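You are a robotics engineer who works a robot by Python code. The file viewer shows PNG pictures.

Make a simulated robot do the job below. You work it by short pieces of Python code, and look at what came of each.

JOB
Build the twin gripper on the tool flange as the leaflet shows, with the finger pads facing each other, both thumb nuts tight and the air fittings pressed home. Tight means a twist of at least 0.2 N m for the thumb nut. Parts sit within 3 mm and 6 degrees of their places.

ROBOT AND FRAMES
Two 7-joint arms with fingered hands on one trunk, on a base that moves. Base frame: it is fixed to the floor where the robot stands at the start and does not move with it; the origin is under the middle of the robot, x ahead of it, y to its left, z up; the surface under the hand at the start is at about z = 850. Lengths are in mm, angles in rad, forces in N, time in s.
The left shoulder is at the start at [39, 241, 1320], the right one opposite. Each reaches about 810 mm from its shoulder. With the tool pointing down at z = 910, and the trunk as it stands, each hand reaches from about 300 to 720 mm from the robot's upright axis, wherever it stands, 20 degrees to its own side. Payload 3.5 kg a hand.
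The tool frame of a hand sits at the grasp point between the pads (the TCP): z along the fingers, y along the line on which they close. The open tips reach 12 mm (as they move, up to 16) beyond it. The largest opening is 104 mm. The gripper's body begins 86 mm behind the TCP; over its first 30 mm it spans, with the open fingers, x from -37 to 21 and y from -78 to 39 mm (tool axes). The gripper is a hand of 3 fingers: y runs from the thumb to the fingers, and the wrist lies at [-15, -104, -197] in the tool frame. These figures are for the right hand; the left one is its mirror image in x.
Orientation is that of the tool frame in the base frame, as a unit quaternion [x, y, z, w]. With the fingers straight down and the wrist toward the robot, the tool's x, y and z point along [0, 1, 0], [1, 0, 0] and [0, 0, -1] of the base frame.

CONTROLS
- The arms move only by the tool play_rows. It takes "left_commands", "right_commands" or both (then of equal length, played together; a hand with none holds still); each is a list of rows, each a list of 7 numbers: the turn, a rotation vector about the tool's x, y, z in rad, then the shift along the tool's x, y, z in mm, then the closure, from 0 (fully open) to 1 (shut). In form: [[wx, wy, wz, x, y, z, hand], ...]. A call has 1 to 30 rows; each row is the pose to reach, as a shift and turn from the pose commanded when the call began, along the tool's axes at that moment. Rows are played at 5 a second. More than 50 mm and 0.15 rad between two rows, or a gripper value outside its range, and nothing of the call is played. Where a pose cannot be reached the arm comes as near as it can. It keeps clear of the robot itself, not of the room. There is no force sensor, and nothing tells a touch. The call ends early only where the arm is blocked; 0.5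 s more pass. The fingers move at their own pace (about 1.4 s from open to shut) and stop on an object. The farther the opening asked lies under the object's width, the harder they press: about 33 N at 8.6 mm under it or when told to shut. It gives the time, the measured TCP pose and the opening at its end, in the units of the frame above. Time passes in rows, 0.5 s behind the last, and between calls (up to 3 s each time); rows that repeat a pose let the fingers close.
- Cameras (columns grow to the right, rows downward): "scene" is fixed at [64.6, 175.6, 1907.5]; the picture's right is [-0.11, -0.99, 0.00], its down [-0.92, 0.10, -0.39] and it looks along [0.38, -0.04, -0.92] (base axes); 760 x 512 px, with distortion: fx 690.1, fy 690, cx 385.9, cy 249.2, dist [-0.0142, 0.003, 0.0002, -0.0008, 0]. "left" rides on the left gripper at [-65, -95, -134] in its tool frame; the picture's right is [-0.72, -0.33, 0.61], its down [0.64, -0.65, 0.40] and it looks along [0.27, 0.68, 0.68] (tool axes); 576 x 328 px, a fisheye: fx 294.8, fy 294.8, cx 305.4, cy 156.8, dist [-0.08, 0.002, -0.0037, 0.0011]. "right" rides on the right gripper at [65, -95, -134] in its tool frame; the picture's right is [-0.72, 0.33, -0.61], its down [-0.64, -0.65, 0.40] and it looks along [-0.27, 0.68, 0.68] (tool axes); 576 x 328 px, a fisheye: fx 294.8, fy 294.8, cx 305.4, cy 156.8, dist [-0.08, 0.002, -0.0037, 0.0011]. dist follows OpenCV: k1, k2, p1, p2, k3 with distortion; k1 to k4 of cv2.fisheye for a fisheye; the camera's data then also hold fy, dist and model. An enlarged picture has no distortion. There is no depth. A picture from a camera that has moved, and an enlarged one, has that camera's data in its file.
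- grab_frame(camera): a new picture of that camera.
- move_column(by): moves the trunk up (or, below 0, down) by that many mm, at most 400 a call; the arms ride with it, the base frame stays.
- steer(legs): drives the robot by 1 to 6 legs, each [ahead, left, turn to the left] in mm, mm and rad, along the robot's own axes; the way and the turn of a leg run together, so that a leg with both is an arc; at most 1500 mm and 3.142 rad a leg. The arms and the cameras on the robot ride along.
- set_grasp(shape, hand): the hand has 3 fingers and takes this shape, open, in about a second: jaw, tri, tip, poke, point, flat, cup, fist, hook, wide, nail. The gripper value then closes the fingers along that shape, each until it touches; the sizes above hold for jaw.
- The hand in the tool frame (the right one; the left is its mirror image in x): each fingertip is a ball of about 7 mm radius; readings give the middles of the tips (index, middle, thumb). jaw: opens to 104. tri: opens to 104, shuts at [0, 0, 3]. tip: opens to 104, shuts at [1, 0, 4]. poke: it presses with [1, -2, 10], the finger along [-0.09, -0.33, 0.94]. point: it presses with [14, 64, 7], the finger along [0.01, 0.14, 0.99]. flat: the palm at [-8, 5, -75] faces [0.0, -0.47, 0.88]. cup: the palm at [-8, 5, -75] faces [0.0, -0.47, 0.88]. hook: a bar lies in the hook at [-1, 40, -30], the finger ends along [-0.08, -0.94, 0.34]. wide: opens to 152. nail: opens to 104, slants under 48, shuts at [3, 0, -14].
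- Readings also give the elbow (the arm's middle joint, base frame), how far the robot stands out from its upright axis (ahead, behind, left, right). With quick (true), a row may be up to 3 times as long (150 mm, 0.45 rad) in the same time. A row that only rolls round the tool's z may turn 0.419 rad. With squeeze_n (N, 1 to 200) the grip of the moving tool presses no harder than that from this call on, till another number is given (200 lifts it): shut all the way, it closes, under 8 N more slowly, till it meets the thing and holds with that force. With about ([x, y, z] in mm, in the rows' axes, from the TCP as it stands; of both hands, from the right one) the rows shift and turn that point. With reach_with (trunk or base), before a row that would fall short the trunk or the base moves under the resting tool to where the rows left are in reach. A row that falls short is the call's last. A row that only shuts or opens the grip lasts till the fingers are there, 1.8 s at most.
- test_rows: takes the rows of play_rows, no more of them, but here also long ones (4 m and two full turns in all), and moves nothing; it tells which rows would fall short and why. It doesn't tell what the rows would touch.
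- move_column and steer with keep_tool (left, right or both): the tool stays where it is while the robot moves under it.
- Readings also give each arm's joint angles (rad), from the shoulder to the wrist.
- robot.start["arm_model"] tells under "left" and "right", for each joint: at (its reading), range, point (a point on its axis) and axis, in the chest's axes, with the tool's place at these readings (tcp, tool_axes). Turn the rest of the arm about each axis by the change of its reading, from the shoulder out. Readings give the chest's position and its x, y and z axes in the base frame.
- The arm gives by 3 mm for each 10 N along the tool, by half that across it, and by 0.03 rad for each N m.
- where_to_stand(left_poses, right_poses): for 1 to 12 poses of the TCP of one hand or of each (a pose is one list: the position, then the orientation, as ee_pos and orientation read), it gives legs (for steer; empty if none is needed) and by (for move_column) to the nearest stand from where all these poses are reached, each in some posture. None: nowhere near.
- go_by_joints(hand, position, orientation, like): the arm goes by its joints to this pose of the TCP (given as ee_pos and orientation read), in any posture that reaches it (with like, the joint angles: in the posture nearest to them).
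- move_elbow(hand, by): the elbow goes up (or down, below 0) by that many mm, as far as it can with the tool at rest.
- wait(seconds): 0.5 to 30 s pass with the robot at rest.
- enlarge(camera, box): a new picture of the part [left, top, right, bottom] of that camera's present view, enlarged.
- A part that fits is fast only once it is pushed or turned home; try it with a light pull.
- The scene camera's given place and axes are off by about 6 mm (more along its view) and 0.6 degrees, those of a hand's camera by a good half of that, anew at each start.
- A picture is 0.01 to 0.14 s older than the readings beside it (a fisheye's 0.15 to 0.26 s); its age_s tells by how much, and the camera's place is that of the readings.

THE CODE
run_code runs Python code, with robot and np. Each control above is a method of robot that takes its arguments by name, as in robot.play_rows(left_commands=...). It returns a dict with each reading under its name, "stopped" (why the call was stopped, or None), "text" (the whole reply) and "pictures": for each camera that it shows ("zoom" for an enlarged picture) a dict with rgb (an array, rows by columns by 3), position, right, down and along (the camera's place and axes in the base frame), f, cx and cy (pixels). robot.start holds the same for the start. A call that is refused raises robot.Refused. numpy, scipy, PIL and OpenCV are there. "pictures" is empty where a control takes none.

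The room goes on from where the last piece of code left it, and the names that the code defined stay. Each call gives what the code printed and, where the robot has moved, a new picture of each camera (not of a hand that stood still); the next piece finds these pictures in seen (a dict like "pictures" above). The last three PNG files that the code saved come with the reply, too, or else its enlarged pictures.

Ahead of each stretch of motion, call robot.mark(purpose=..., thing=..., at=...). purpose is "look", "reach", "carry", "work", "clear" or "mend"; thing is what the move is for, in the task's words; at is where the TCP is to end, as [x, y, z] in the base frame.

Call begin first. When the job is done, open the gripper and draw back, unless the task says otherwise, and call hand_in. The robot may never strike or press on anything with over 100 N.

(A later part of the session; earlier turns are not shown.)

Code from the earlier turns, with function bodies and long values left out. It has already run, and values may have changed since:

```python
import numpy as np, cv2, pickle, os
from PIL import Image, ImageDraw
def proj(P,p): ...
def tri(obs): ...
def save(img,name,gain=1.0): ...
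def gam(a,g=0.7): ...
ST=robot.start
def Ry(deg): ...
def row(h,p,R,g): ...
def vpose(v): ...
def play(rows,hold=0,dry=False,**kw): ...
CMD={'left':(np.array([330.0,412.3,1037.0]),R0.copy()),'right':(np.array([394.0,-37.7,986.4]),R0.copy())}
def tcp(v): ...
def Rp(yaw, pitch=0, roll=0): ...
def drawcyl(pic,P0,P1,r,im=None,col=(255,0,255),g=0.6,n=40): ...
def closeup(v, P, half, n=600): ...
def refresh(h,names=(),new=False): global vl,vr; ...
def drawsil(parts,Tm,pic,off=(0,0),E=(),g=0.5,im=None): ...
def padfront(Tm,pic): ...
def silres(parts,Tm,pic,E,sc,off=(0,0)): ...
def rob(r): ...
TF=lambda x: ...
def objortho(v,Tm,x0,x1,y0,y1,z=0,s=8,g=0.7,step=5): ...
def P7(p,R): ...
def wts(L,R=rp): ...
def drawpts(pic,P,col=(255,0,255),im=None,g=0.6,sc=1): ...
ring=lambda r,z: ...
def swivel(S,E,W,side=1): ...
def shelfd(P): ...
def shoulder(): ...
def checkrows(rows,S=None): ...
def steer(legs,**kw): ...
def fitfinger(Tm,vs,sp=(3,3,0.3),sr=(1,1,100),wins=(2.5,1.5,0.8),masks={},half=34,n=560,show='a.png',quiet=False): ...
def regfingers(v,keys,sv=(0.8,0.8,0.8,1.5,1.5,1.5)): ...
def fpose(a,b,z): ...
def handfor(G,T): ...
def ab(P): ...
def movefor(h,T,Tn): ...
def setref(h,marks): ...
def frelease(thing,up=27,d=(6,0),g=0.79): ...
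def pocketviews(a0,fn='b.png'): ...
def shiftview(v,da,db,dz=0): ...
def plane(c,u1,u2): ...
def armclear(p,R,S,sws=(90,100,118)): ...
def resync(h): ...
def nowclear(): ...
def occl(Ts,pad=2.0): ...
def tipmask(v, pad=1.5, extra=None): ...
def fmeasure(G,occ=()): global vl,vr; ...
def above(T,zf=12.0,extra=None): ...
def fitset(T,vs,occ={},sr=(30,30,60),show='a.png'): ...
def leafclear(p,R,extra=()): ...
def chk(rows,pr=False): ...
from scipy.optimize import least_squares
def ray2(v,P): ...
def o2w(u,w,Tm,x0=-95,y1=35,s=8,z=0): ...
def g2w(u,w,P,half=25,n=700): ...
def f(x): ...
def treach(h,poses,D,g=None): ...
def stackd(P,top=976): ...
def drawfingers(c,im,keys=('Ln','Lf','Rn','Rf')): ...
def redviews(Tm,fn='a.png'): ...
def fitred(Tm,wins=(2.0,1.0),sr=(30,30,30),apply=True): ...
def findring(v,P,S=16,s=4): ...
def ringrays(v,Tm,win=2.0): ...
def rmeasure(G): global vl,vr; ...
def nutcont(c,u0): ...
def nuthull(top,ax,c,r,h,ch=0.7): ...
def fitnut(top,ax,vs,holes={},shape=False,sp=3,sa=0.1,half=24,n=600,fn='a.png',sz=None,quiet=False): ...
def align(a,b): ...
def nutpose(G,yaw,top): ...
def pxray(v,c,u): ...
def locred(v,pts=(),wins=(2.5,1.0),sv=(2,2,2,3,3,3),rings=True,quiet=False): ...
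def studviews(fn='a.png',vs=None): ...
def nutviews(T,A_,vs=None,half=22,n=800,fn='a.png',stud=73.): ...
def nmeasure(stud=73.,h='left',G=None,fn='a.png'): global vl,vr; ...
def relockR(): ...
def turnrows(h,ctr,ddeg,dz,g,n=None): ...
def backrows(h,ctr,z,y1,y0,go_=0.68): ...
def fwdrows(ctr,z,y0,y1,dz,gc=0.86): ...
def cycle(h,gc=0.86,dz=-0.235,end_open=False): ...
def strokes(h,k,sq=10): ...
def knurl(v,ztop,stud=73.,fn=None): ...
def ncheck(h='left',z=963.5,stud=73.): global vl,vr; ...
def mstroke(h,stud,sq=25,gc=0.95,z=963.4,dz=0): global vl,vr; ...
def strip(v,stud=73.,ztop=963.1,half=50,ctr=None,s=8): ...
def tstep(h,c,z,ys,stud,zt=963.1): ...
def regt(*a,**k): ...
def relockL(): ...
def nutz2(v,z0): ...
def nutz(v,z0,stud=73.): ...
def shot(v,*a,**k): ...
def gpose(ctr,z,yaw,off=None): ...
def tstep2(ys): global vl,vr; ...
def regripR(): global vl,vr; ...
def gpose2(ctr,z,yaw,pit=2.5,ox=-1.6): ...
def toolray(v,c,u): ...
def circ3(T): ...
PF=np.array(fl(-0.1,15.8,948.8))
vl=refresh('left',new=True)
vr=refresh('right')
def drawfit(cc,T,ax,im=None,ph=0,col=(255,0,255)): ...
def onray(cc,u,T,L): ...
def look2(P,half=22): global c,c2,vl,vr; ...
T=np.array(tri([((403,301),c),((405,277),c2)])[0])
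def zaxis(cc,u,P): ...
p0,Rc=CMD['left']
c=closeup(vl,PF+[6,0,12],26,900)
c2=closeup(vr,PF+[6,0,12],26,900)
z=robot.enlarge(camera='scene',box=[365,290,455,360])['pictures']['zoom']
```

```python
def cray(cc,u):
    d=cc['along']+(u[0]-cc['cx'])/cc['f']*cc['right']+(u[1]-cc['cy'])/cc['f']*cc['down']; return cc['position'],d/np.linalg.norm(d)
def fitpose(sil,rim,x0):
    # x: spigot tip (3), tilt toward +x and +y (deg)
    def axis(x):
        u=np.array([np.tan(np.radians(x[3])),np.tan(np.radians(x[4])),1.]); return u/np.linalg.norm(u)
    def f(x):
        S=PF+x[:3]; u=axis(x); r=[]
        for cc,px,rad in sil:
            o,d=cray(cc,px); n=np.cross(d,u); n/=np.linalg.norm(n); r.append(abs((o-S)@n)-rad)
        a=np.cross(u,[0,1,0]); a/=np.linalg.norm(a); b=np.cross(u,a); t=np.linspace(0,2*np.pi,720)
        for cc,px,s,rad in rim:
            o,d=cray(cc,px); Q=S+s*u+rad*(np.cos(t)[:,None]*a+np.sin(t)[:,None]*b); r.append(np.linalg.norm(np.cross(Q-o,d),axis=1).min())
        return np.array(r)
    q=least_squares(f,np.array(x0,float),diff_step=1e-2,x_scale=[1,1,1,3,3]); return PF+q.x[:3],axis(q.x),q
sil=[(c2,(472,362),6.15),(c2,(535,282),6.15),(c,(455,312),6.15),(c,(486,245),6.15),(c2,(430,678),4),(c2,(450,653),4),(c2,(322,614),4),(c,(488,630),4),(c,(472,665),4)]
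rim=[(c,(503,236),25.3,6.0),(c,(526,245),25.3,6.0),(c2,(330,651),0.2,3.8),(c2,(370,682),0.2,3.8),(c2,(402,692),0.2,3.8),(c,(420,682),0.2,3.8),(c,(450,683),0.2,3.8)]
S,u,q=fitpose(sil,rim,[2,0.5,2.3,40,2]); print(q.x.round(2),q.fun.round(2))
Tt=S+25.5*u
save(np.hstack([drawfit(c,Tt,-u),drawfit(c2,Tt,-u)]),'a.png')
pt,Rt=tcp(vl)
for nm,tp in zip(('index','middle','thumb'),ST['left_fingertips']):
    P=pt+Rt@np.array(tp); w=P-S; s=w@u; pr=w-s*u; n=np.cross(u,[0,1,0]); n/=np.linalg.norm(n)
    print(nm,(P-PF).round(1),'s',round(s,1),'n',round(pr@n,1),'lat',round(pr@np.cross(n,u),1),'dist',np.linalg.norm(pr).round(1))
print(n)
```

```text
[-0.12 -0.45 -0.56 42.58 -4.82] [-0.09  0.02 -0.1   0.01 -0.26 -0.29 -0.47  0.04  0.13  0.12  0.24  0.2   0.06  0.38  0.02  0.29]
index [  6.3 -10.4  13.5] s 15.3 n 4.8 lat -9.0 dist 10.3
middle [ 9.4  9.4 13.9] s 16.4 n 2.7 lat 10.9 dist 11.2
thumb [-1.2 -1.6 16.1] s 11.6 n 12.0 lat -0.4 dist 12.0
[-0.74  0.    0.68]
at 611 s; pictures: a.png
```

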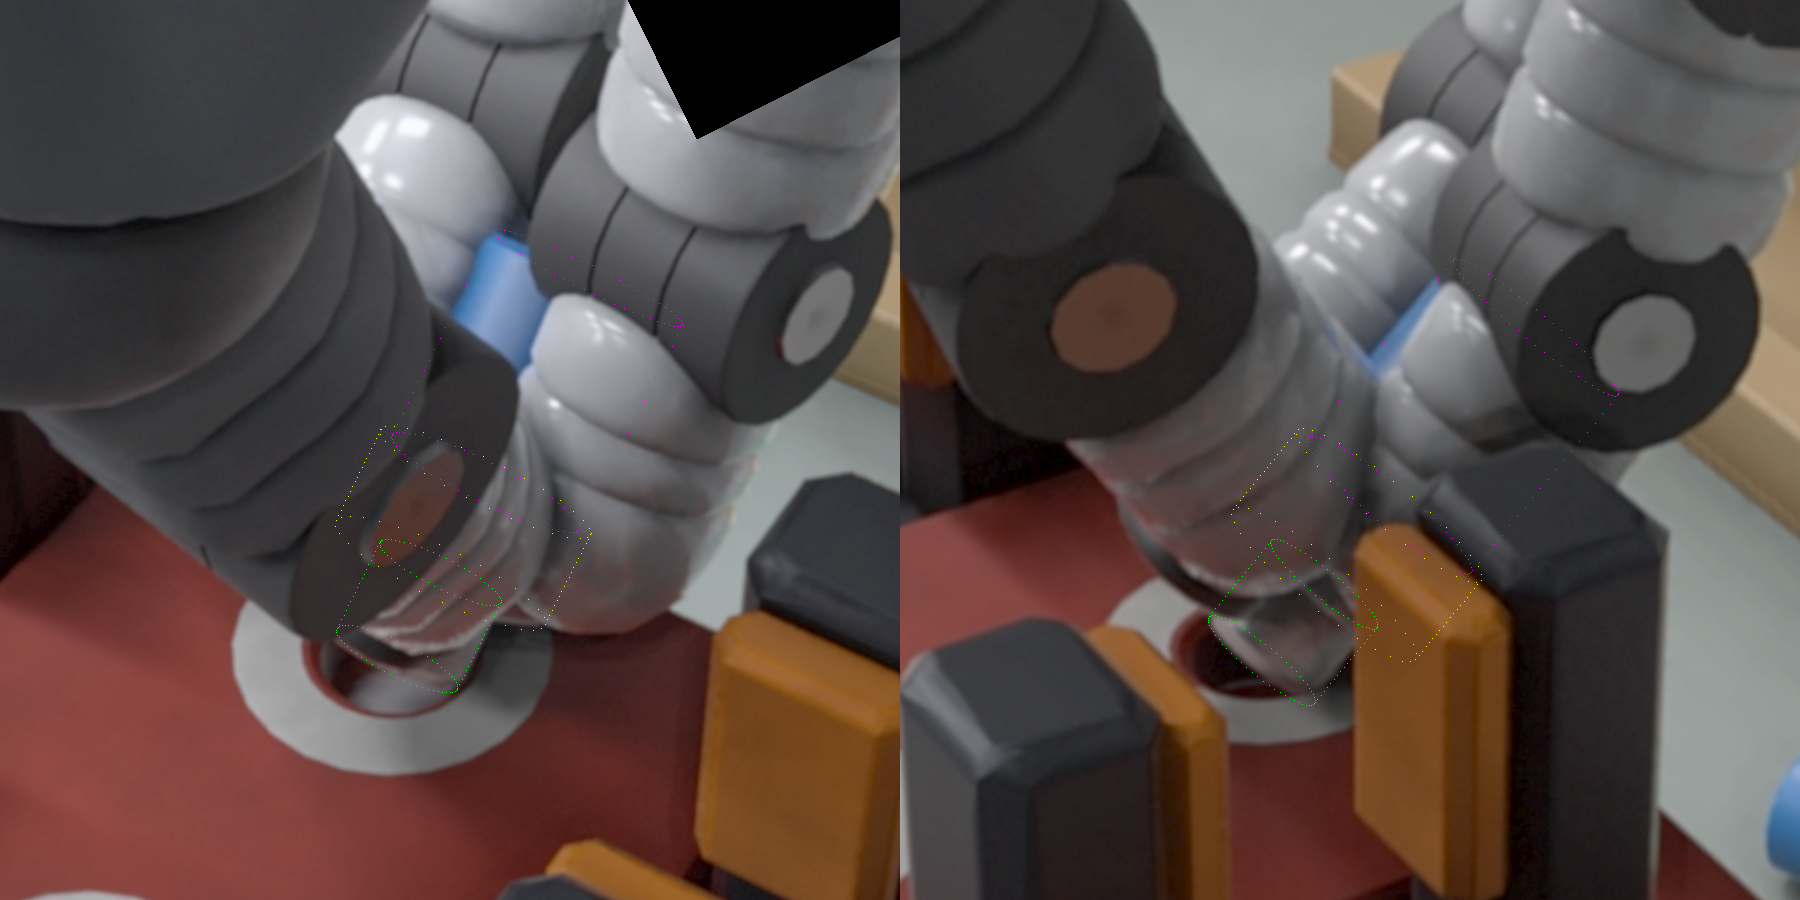

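```python
Q=PF+[8.5,-0.5,0]; A0=tcp(vl)[0].copy(); off=np.array([4.8,-0.9,-0.3])
print(CMD['left'][0],A0,A0-off-CMD['left'][0])
def rollpose(th,de,dx):
    Rr=Rp(3,th)@Ry(3).T; A=Q+Rr@(A0+[dx,0,0]-Q)
    return A-off-np.array([0.27*de,-0.01*de,de]),Rp(3,th),A
plan=[(0,6.5,-0.3),(1.5,4.8,-0.9),(4,3.2,-1.5),(7,2.3,-1.9),(10,1.7,-2.0),(12.5,1.3,-2.0),(14,1.0,-2.0)]
rows=[]
for th,de,dx in plan:
    p,R_,A=rollpose(th,de,dx); rows.append((p,R_,0.955))
    print(th,p.round(1),'thumb',(A+R_@[0,-9.4,2.8]-PF).round(1),'fingers',(A+R_@[0,9.4,3.5]-PF).round(1))
print(chk(rows))
t=robot.test_rows(left_commands=[row('left',p,R_,g_) for p,R_,g_ in rows]); print(t['text'])
for th in (25,35,43):
    p,R_,A=rollpose(th,0,0); p=p+[0,0,8]; print(th,robot.test_rows(left_commands=[row('left',p,R_,0.955)])['text'][:200])
print([ (j['range']) for j in robot.start['arm_model']['left']['joints']] if 'joints' in robot.start['arm_model']['left'] else robot.start['arm_model']['left'].keys())
```

```text
[290.7 122.2 957.9] [297.51 121.18 965.1 ] [ 2.01 -0.12  7.5 ]
0 [290.7 122.1 958.9] thumb [-10.4  -1.9  13.5] fingers [ 8.4 -0.9 12.8]
1.5 [290.1 122.1 960.3] thumb [-11.3  -1.9  13. ] fingers [ 7.5 -0.9 12.8]
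4 [289.2 122.1 961.4] thumb [-12.4  -1.9  12.1] fingers [ 6.3 -0.9 12.7]
7 [288.3 122.  961.6] thumb [-13.4  -1.9  10.9] fingers [ 5.3 -1.  12.5]
10 [287.6 122.  961.5] thumb [-14.1  -2.    9.7] fingers [ 4.5 -1.  12.3]
12.5 [287.1 121.9 961.3] thumb [-14.5  -2.    8.7] fingers [ 4.  -1.  12.1]
14 [286.8 121.9 961.2] thumb [-14.7  -2.    8.1] fingers [ 3.7 -1.  12. ]
(7, np.float64(268.0), np.float64(301.0), np.float64(38.0), np.float64(294.0))
every row is in reach
left fingertips at the last pose, as now bent (base frame): [[299.0, 113.0, 958.0], [302.0, 132.0, 959.0], [291.0, 120.0, 960.0]]
25 every row is in reach
left fingertips at the last pose, as now bent (base frame): [[299.0, 113.0, 967.0], [302.0, 132.0, 968.0], [291.0, 120.0, 966.0]]
35 every row is in reach
left fingertips at the last pose, as now bent (base frame): [[297.0, 113.0, 965.0], [300.0, 132.0, 967.0], [290.0, 120.0, 963.0]]
43 every row is in reach
left fingertips at the last pose, as now bent (base frame): [[296.0, 113.0, 963.0], [298.0, 132.0, 966.0], [289.0, 120.0, 961.0]]
dict_keys(['at', 'range', 'point', 'axis', 'slides', 'tcp', 'tool_axes'])
at 611 s; pictures: scene
```

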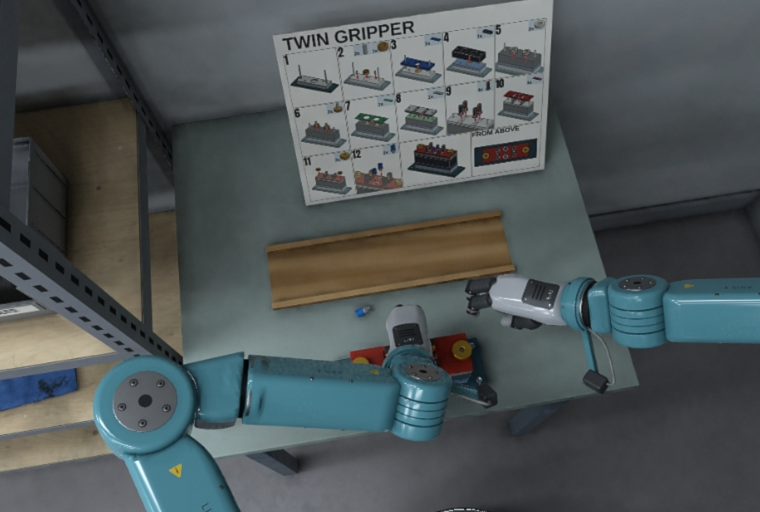

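```python
plan=[(0.3,4.2,-0.6),(2,2.0,-1.3),(5,1.3,-1.8),(8,1.0,-2.1),(11,0.8,-2.2),(13.5,0.6,-2.2),(15,0.4,-2.2)]
rows=[(*rollpose(*q_)[:2],0.955) for q_ in plan]
robot.mark(purpose='mend',thing='air fitting',at=list(map(float,rollpose(*plan[-1])[2])))
r=play({'left':rows},squeeze_n=2)
vl=refresh('left',new=True); vr=refresh('right')
locred(vl,wins=(4,2,1.0)); locred(vr,wins=(2,1.0))
c=closeup(vl,PF+[4,0,12],26,800); c2=closeup(vr,PF+[4,0,12],26,800)
save(np.hstack([gam(c['rgb'],0.55),gam(c2['rgb'],0.55)]),'a.png')
```

```text
t=613.2 left pos [292.5 121.6 964. ] err [ 5.92 -0.28  2.5 ] rot err mrad [ 3.15 -6.31  0.82] yaw 3.0 gap 5.2 
   tips [[-8.8, 9.9, 3.3], [9.2, 10.5, 3.4], [0.1, -9.3, 2.5]] elbow [204.1, 380.9, 1226.9] q [1.798, 0.464, -2.018, 2.375, 0.524, -1.667, 2.093] chest [-97.4, 29.8, 1212.1]
L343 e [-0.59 -1.39  0.49 -1.65 -0.17  1.21] tcp-cmd [ 4.95 -0.69  2.03] rings [0.42, 1.0] long1:13:0.00 short1:8:-0.02 long-1:40:-0.05 short-1:6:0.05 pts [0.04]
R344 e [-0.07 -1.52  0.66 -0.14 -0.75  0.68] tcp-cmd [ 3.51 -0.13 -0.2 ] rings [0.32, 0.81] long1:19:-0.05 short1:16:-0.05 long-1:40:-0.02 short-1:4:-0.12 pts [0.05]
at 614 s; pictures: scene, left, a.png
```

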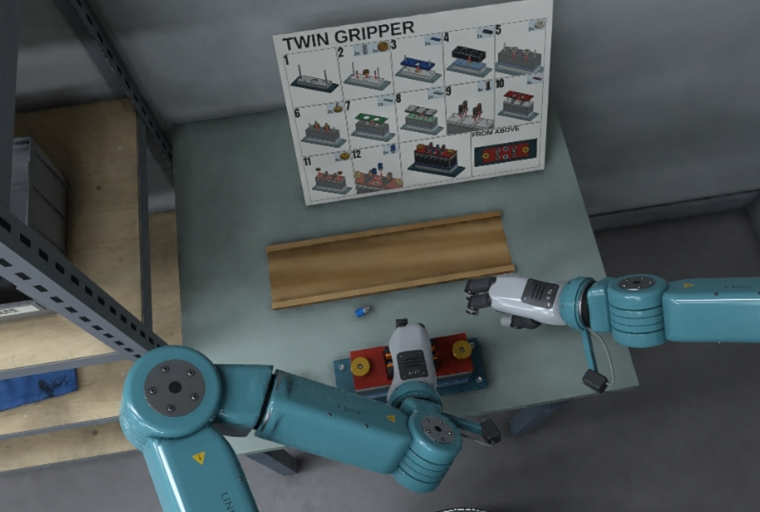

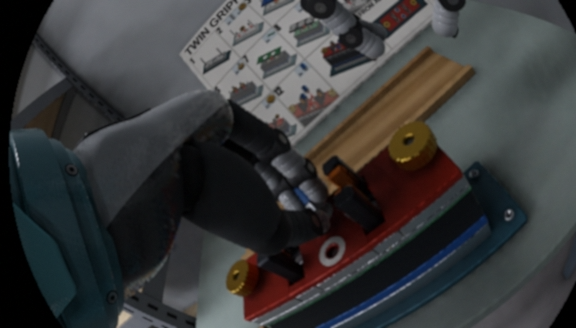

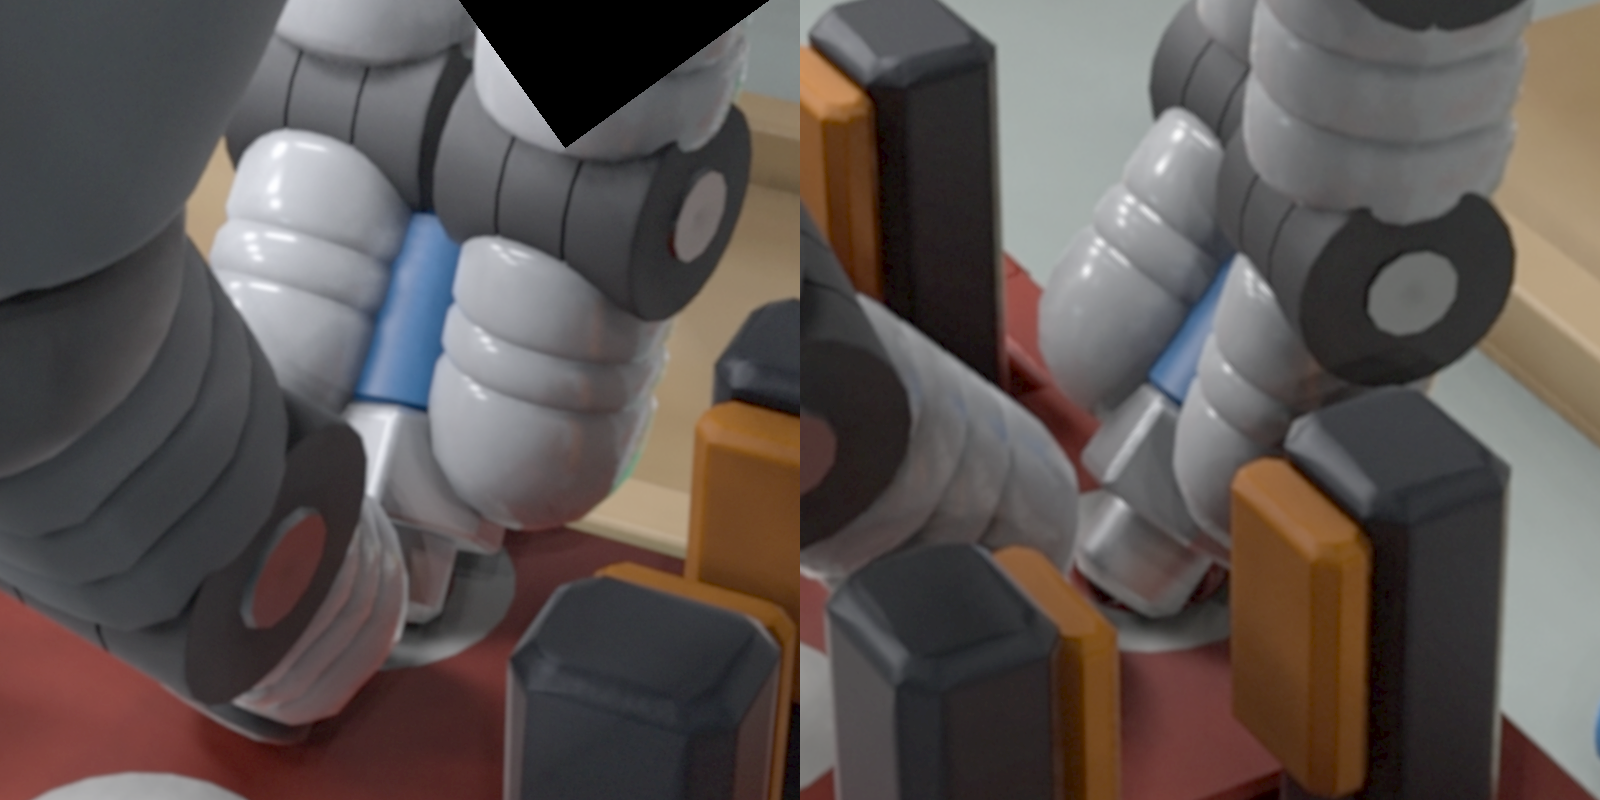

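```python
c=closeup(vl,PF+[4,0,9],16,900); c2=closeup(vr,PF+[4,0,9],16,900)
save(gam(c['rgb'],0.55),'a.png'); save(gam(c2['rgb'],0.55),'b.png')
```

```text
at 614 s; pictures: a.png, b.png
```

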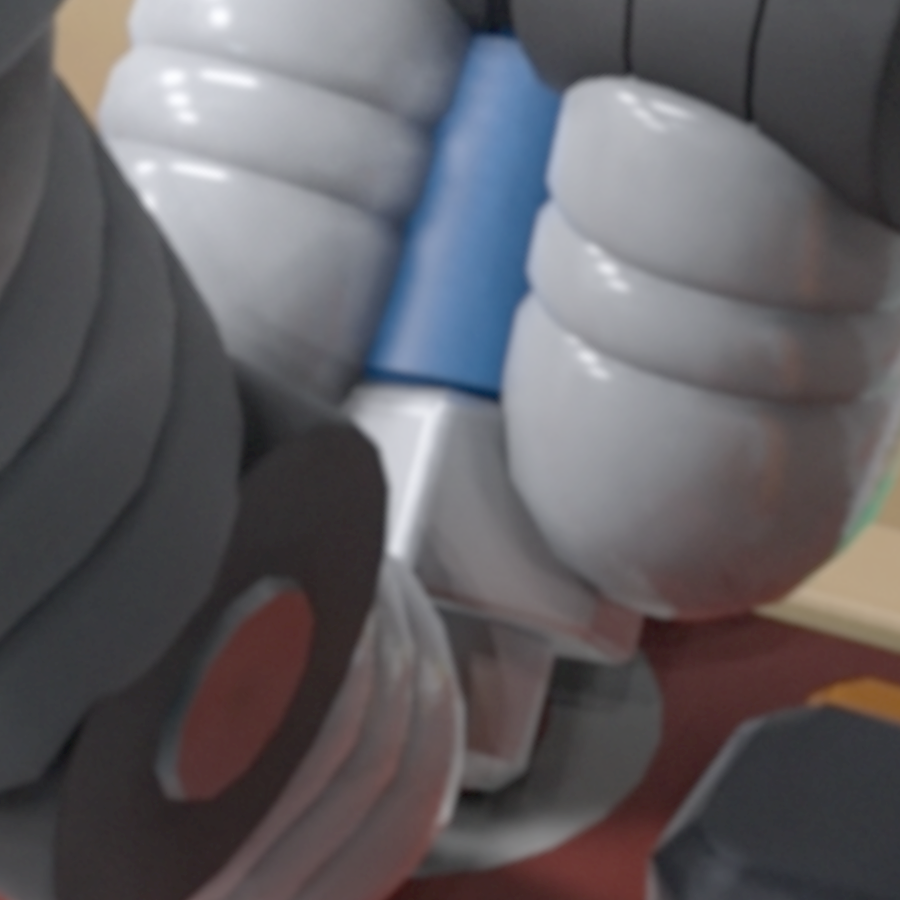

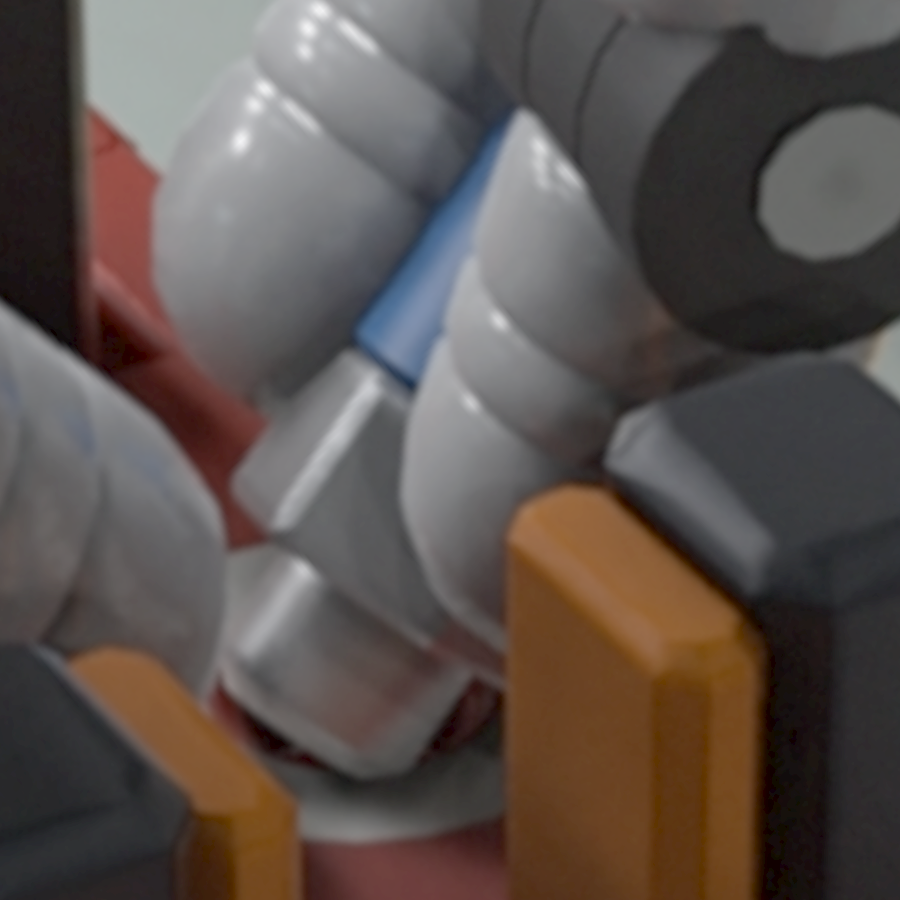

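```python
sil=[(c2,(357,333),6.15),(c2,(430,222),6.15),(c2,(498,130),6.15),(c,(368,368),6.15),(c,(408,235),6.15),(c,(462,60),6.15),
     (c2,(222,662),4),(c2,(281,563),4),(c2,(470,682),4),(c2,(418,757),4),(c,(553,660),4),(c,(528,765),4)]
rim=[(c,(490,35),25.4,5.9),(c2,(385,366),12.0,6.15),(c,(440,382),12.0,6.15),(c,(490,394),12.0,6.15),(c2,(295,745),0.0,3.4),(c2,(368,777),0.0,3.4),(c2,(240,705),0.0,3.4),(c,(490,790),0,3.4)]
S,u,q=fitpose(sil,rim,[0.3,-1,0.5,35,-2]); print(q.x.round(2),q.fun.round(2))
Tt=S+25.5*u
save(np.hstack([drawfit(c,Tt,-u),drawfit(c2,Tt,-u)]),'a.png')
pt,Rt=tcp(vl)
def relf(S,u):
    pt,Rt=tcp(vl)
    for nm,tp in zip(('index','middle','thumb'),ST['left_fingertips']):
        P=pt+Rt@np.array(tp); w=P-S; s=w@u; pr=w-s*u; n=np.cross(u,[0,1,0]); n/=np.linalg.norm(n)
        print(nm,(P-PF).round(1),'s',round(s,1),'n',round(pr@n,1),'lat',round(pr@np.cross(n,u),1),'dist',np.linalg.norm(pr).round(1))
    print('in tool: S',(Rt.T@(S-pt)).round(1),'u',(Rt.T@u).round(3))
relf(S,u)
```

```text
[-3.57 -2.93  1.49 40.75  0.96] [ 0.14  0.29  0.19 -0.28 -0.21 -0.16 -0.5  -0.19  0.07  0.11 -0.57 -0.3   0.1   0.38  0.46  0.54  0.08  0.1   0.19  0.37]
index [ 4.2 -9.6 14.1] s 14.6 n 2.4 lat -6.8 dist 7.2
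middle [ 3.9  8.4 14.2] s 14.7 n 2.7 lat 11.2 dist 11.5
thumb [-15.   -1.7   9.9] s -1.1 n 14.1 lat 1.2 dist 14.1
in tool: S [-1.8 -0.6 13.6] u [-0.02  0.83 -0.56]
at 614 s; pictures: a.png
```

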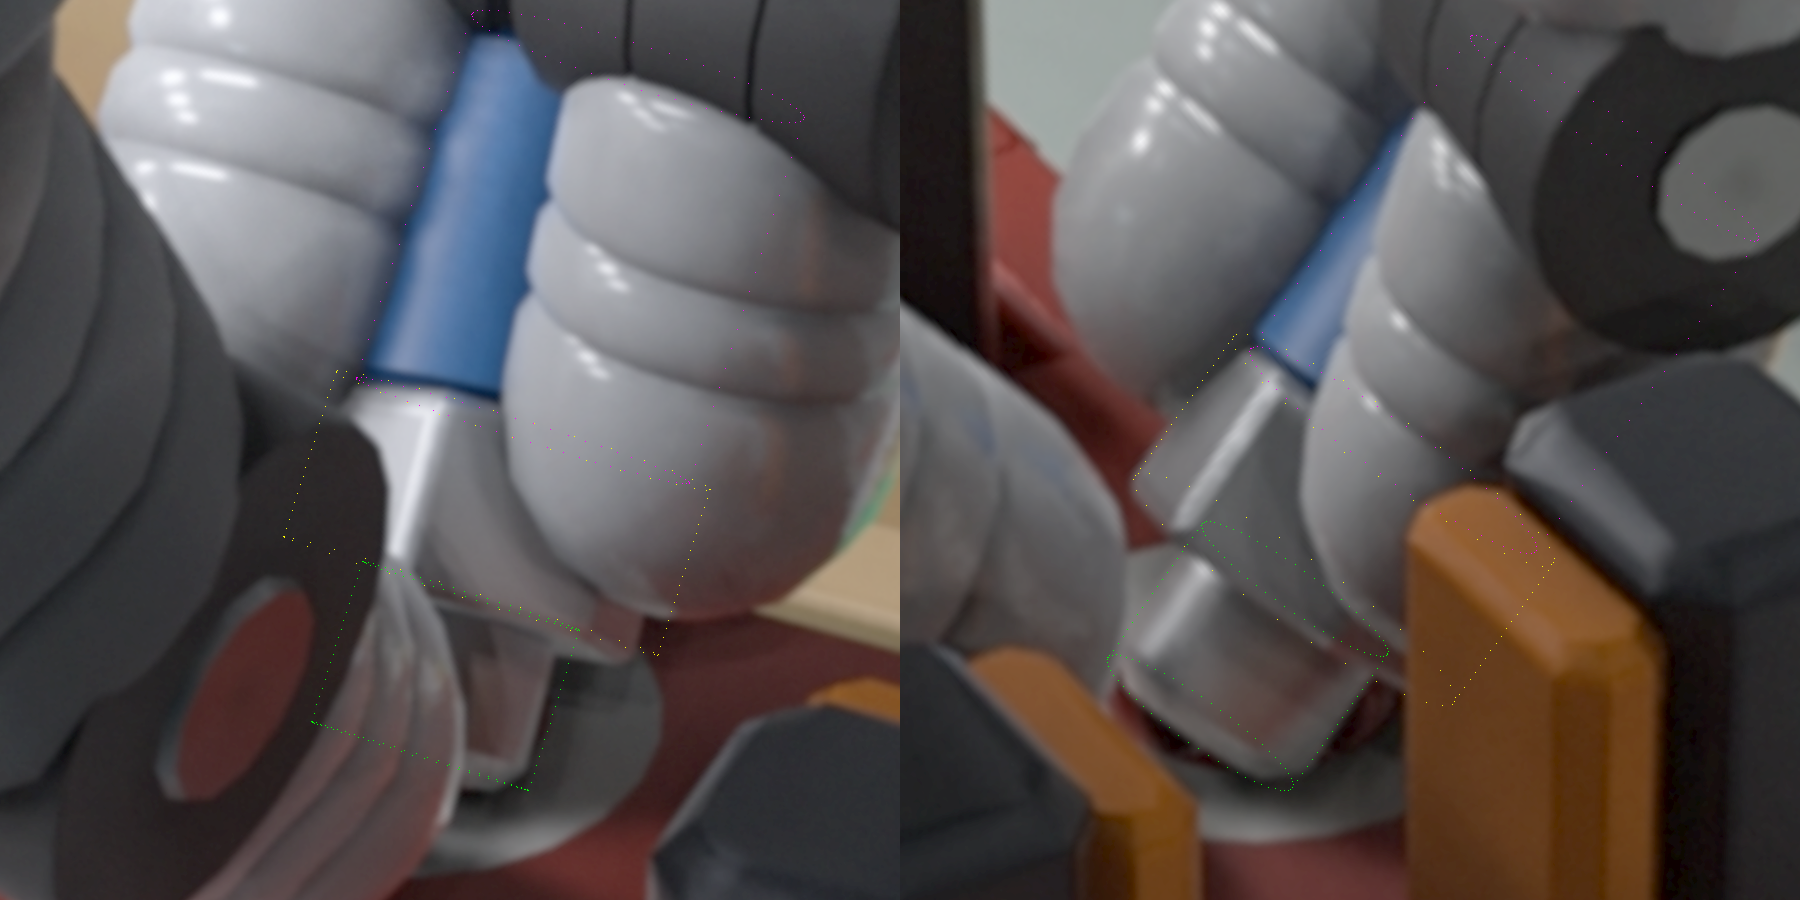

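```python
A=tri([((440,400),c),((376,385),c2)]); B=tri([((398,553),c),((277,527),c2)]); print(A[0]-PF,A[1],B[0]-PF,B[1],A[0]-B[0])
C=tri([((578,645),c),((432,640),c2)]); print(C[0]-PF,C[1])
print(vpose(vl)[0]-PF,vpose(vr)[0]-PF)
def fitpose2(sil,rim,pts,x0,lat=None):
    def axis(x):
        u=np.array([np.tan(np.radians(x[3])),np.tan(np.radians(x[4])),1.]); return u/np.linalg.norm(u)
    def f(x):
        S=PF+x[:3]; u=axis(x); r=[]; rs={6.15:x[5],4:x[6]}
        for cc,px,rad in sil:
            o,d=cray(cc,px); n=np.cross(d,u); n/=np.linalg.norm(n); r.append(abs((o-S)@n)-rs.get(rad,rad))
        for P,s,rad in pts:
            w=P-S; r+= [(w@u-s)*0.7,(np.linalg.norm(w-(w@u)*u)-rad)*0.7]
        a=np.cross(u,[0,1,0]); a/=np.linalg.norm(a); b=np.cross(u,a); t=np.linspace(0,2*np.pi,1440)
        for cc,px,s,rad in rim:
            o,d=cray(cc,px); Q=S+s*u+rad*(np.cos(t)[:,None]*a+np.sin(t)[:,None]*b); r.append(0.5*np.linalg.norm(np.cross(Q-o,d),axis=1).min())
        r+=[(x[5]-6.0)*0.5,(x[6]-3.85)*0.5]
        return np.array(r)
    q=least_squares(f,np.array(x0,float),diff_step=1e-3,x_scale=[1,1,1,3,3,1,1]); return PF+q.x[:3],axis(q.x),q
S,u,q=fitpose2(sil,rim,[(A[0],11.5,6.6),(B[0],6.3,6.6)],[-1,-1,0.5,35,-2,6,3.8]); print(q.x.round(2),q.fun.round(2))
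relf(S,u); Tt=S+25.5*u
save(np.hstack([drawfit(c,Tt,-u),drawfit(c2,Tt,-u)]),'a.png')
```

```text
[ 0.19 -1.69 13.94] [0.02 0.02] [-4.03 -2.39 10.04] [0.28 0.28] [4.22 0.7  3.9 ]
[-0.86 -7.64  6.7 ] [0.35 0.35]
[-134.66  -75.58  118.2 ] [-100.21 -196.27  157.71]
[-2.92 -2.46  1.17 39.56 -1.03  6.33  3.82] [ 0.21  0.36  0.27 -0.41 -0.25 -0.1  -0.1   0.22  0.03  0.09 -0.29  0.05  0.22 -0.55 -0.12 -0.06  0.23  0.29  0.2   0.27  0.16  0.05  0.24  0.23  0.17 -0.01]
index [ 4.2 -9.6 14.1] s 14.6 n 2.8 lat -6.9 dist 7.5
middle [ 3.9  8.4 14.2] s 14.2 n 3.1 lat 11.1 dist 11.5
thumb [-15.   -1.7   9.9] s -1.0 n 14.8 lat 0.8 dist 14.8
in tool: S [-1.3 -0.  14. ] u [-0.05  0.82 -0.58]
at 614 s; pictures: a.png
```

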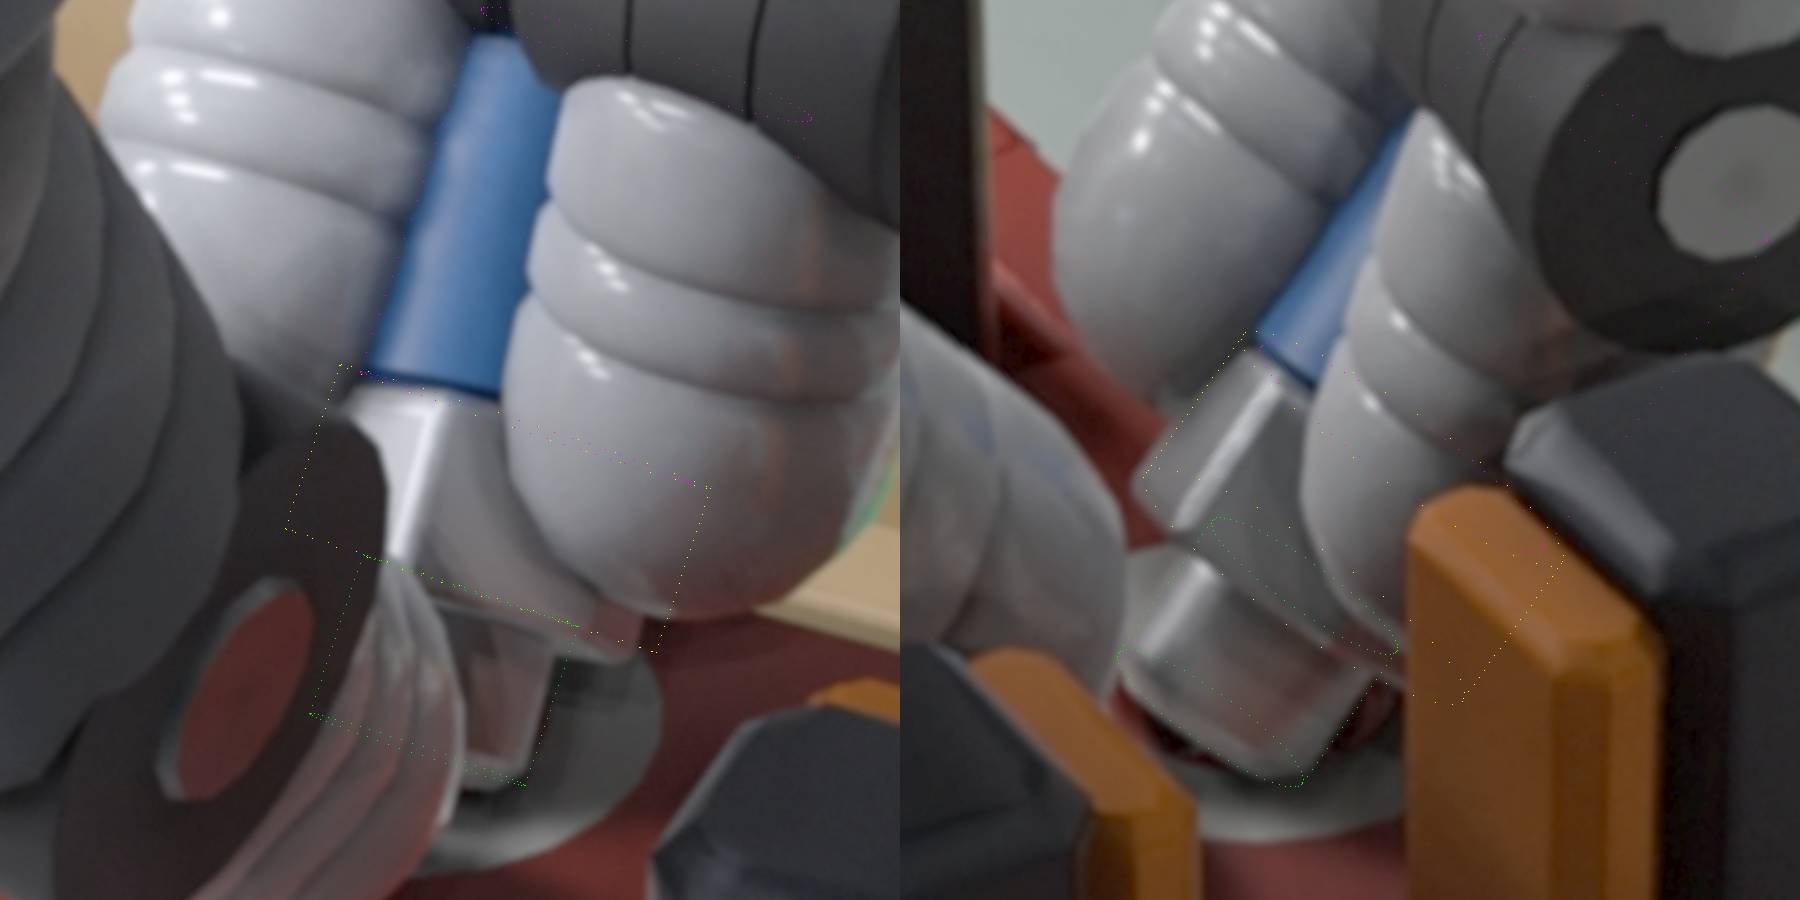

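```python
def drawball(cc,P,r,im,col):
    im=Image.fromarray(im); d=ImageDraw.Draw(im); u=np.array(proj(np.array([P]),cc))[0]; rr=r*cc['f']/((P-cc['position'])@cc['along'])
    d.ellipse([u[0]-rr,u[1]-rr,u[0]+rr,u[1]+rr],outline=col); d.ellipse([u[0]-2,u[1]-2,u[0]+2,u[1]+2],fill=col); return np.array(im)
c=closeup(vl,PF+[2,0,11],24,900); c2=closeup(vr,PF+[2,0,11],24,900)
pt,Rt=tcp(vl); ims=[]
for cc in (c,c2):
    im=drawfit(cc,Tt,-u)
    for tp,col in zip(ST['left_fingertips'],((255,0,0),(0,255,255),(255,255,0))): im=drawball(cc,pt+Rt@np.array(tp),7,im,col)
    im=drawcyl(cc,PF,PF+[0,0,0.01],5.25,im=im,col=(0,0,255),n=120)
    ims.append(im)
save(ims[0],'a.png'); save(ims[1],'b.png')
```

```text
at 614 s; pictures: a.png, b.png
```

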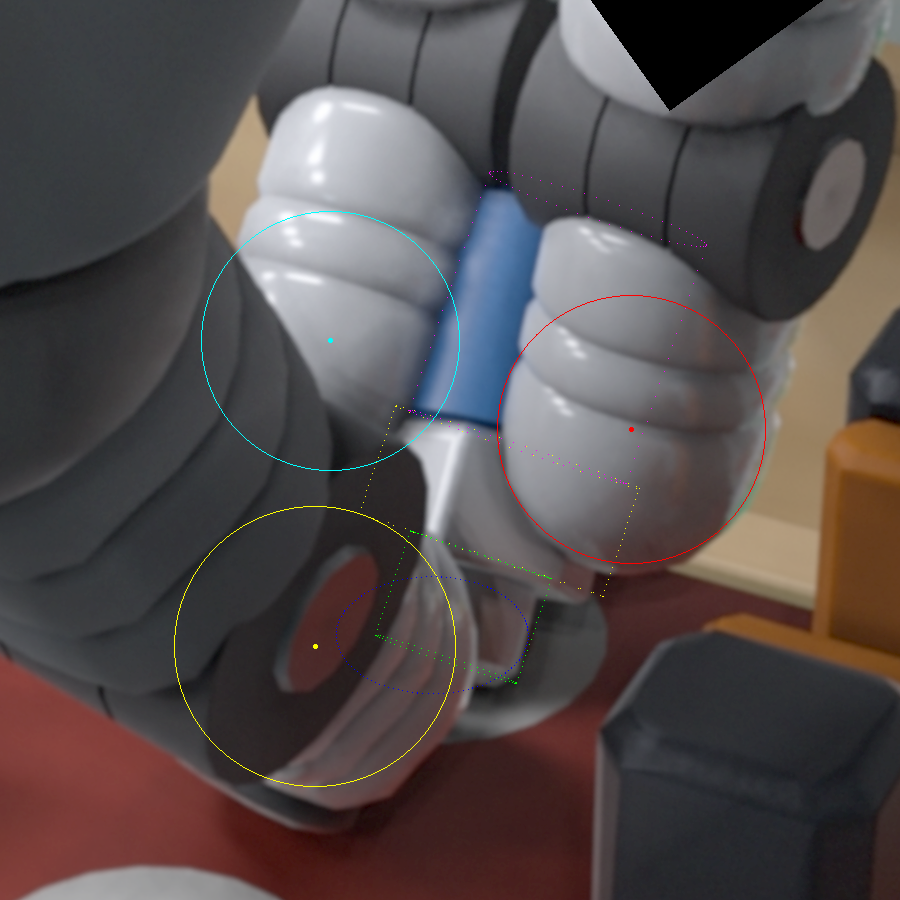

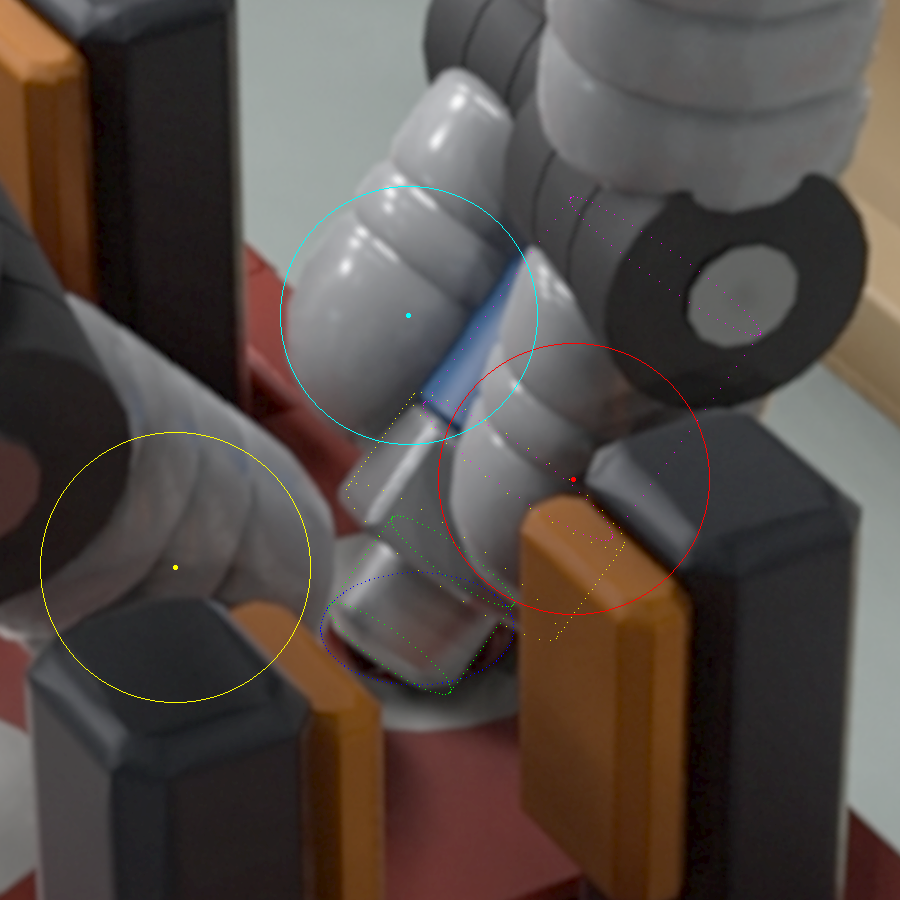

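```python
z=robot.enlarge(camera='scene',box=[372,300,448,351])['pictures']['zoom']; save(gam(z['rgb'],0.6),'z.png')
c=closeup(vl,PF+[1,-2,5],11,990); c2=closeup(vr,PF+[1,-2,5],11,990)
def grid(im,st=50):
    im=Image.fromarray(im); d=ImageDraw.Draw(im)
    for k in range(0,im.size[0],st):
        for j in range(0,im.size[1],st): d.point([(k,j)],fill=(255,255,0))
        if k%100==0: d.text((k+2,2),str(k),fill=(255,255,0)); d.text((2,k+2),str(k),fill=(255,255,0))
    return np.array(im)
def stretch(a,lo=10,hi=170,g=0.7): return (np.clip((a.astype(float)-lo)/(hi-lo),0,1)**g*255).astype(np.uint8)
ims=[]
for cc in (c,c2):
    im=stretch(cc['rgb']); im=drawcyl(cc,PF,PF+[0,0,0.01],5.25,im=im,col=(0,0,255),n=120); im=drawcyl(cc,PF,PF+[0,0,0.01],9.5,im=im,col=(0,0,255),n=200); ims.append(grid(im))
save(ims[0],'a.png'); save(ims[1],'b.png')
```

```text
at 614 s; pictures: z.png, a.png, b.png
```

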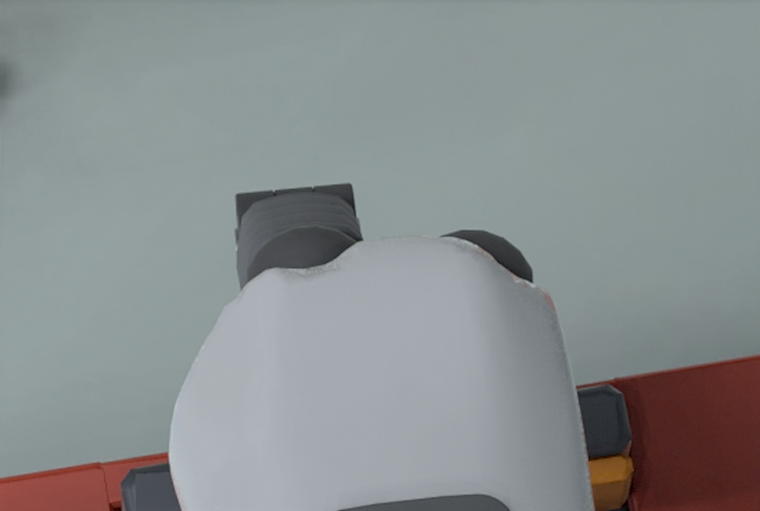

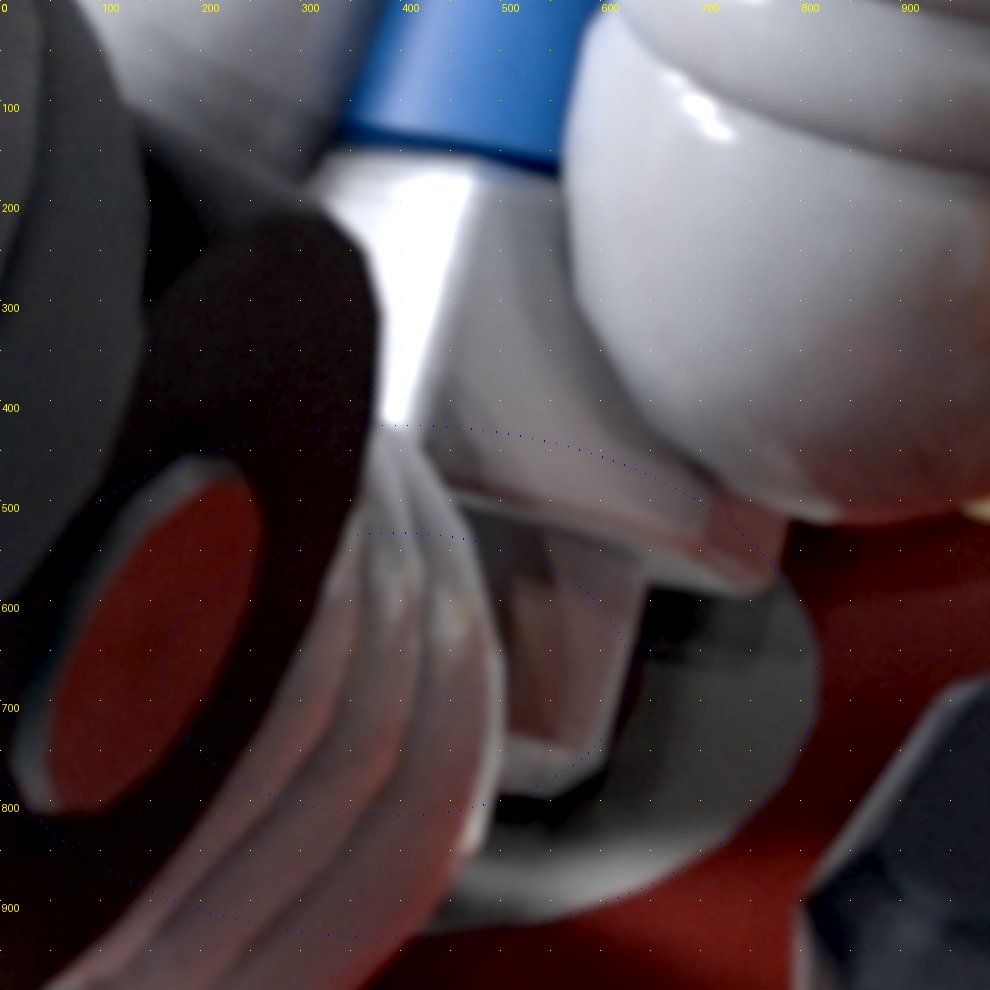

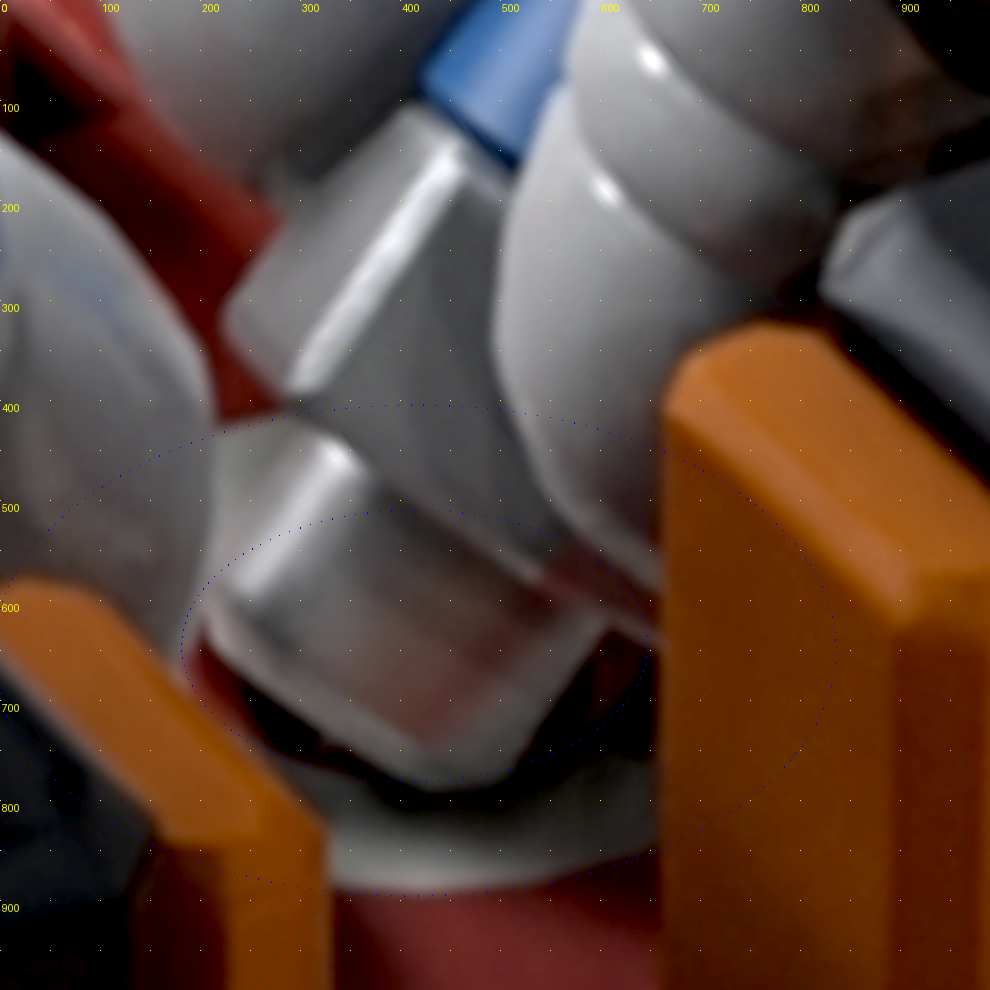

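```python
def fit3(sil,edges,rim,x0,extra=None):
    def frame(x):
        u=np.array([np.tan(np.radians(x[3])),np.tan(np.radians(x[4])),1.]); u/=np.linalg.norm(u)
        n=np.cross(u,[0,1,0]); n/=np.linalg.norm(n); l=np.cross(n,u); return u,n,l
    def f(x):
        S=PF+x[:3]; u,n,l=frame(x); r=[]
        for cc,px,rad in sil:
            o,d=cray(cc,px); m=np.cross(d,u); m/=np.linalg.norm(m); r.append(abs((o-S)@m)-rad)
        for cc,px,k in edges:
            a=np.radians(x[5]+60*k); E=S+6.75*(np.cos(a)*n-np.sin(a)*l)
            o,d=cray(cc,px); m=np.cross(d,u); m/=np.linalg.norm(m); r.append((o-E)@m)
        t=np.linspace(0,2*np.pi,1440)
        for cc,px,s,rad in rim:
            o,d=cray(cc,px); Q=S+s*u+rad*(np.cos(t)[:,None]*n+np.sin(t)[:,None]*l); r.append(np.linalg.norm(np.cross(Q-o,d),axis=1).min())
        if extra: r+=extra(x,S,u,n,l)
        return np.array(r)
    q=least_squares(f,np.array(x0,float),diff_step=1e-3,x_scale=[1,1,1,3,3,5]); return PF+q.x[:3],frame(q.x)[0],q
c16=closeup(vl,PF+[4,0,9],16,900); c216=closeup(vr,PF+[4,0,9],16,900)
sil=[(c,(338,118),6.0),(c,(377,5),6.0),(c16,(462,60),6.0),(c,(645,585),4),(c,(606,755),4),(c2,(420,78),6.0),(c2,(470,2),6.0),(c216,(498,130),6.0),(c2,(203,605),4),(c2,(305,435),4),(c2,(610,632),4),(c2,(512,770),4)]
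edges=[(c,(790,520),2),(c,(772,580),2),(c,(462,175),0),(c,(400,420),0),(c,(722,475),1),(c,(700,545),1),(c2,(400,105),-1),(c2,(222,312),-1),(c2,(447,155),0),(c2,(305,380),0),(c2,(575,535),1),(c2,(538,582),1)]
rim=[(c,(450,146),12,5.7),(c,(550,172),12,5.7),(c2,(470,133),12,5.7),(c2,(510,168),12,5.7),(c,(530,795),0,3.3),(c2,(330,735),0,3.3),(c2,(420,788),0,3.3)]
S,u,q=fit3(sil,edges,rim,[-2,-1.5,0.7,38,1,5]); print(q.x.round(2),q.fun.round(2),np.sqrt(np.mean(q.fun**2)))
J=q.jac; print('sd',(np.sqrt(np.diag(np.linalg.inv(J.T@J)))*0.2).round(2))
relf(S,u)
```

```text
[-3.03 -2.31  1.27 40.57  0.97  4.26] [-0.21 -0.29 -0.38 -0.21  0.09  0.38  0.44  0.31 -0.44 -0.1   0.15  0.16 -0.14 -0.13 -0.57 -0.27  0.08  0.08  0.12 -0.46 -0.16  0.15  0.32  0.26  0.27  0.33
  0.34  0.43  0.63  0.34  0.41] 0.31468068074463945
sd [0.21 0.18 0.13 1.18 1.27 0.8 ]
index [ 4.2 -9.6 14.1] s 14.4 n 2.9 lat -7.5 dist 8.0
middle [ 3.9  8.4 14.2] s 14.5 n 3.2 lat 10.5 dist 11.0
thumb [-15.   -1.7   9.9] s -1.2 n 14.6 lat 0.6 dist 14.7
in tool: S [-1.2 -0.1 13.9] u [-0.02  0.83 -0.56]
at 614 s; pictures: none, as the robot has not moved
```

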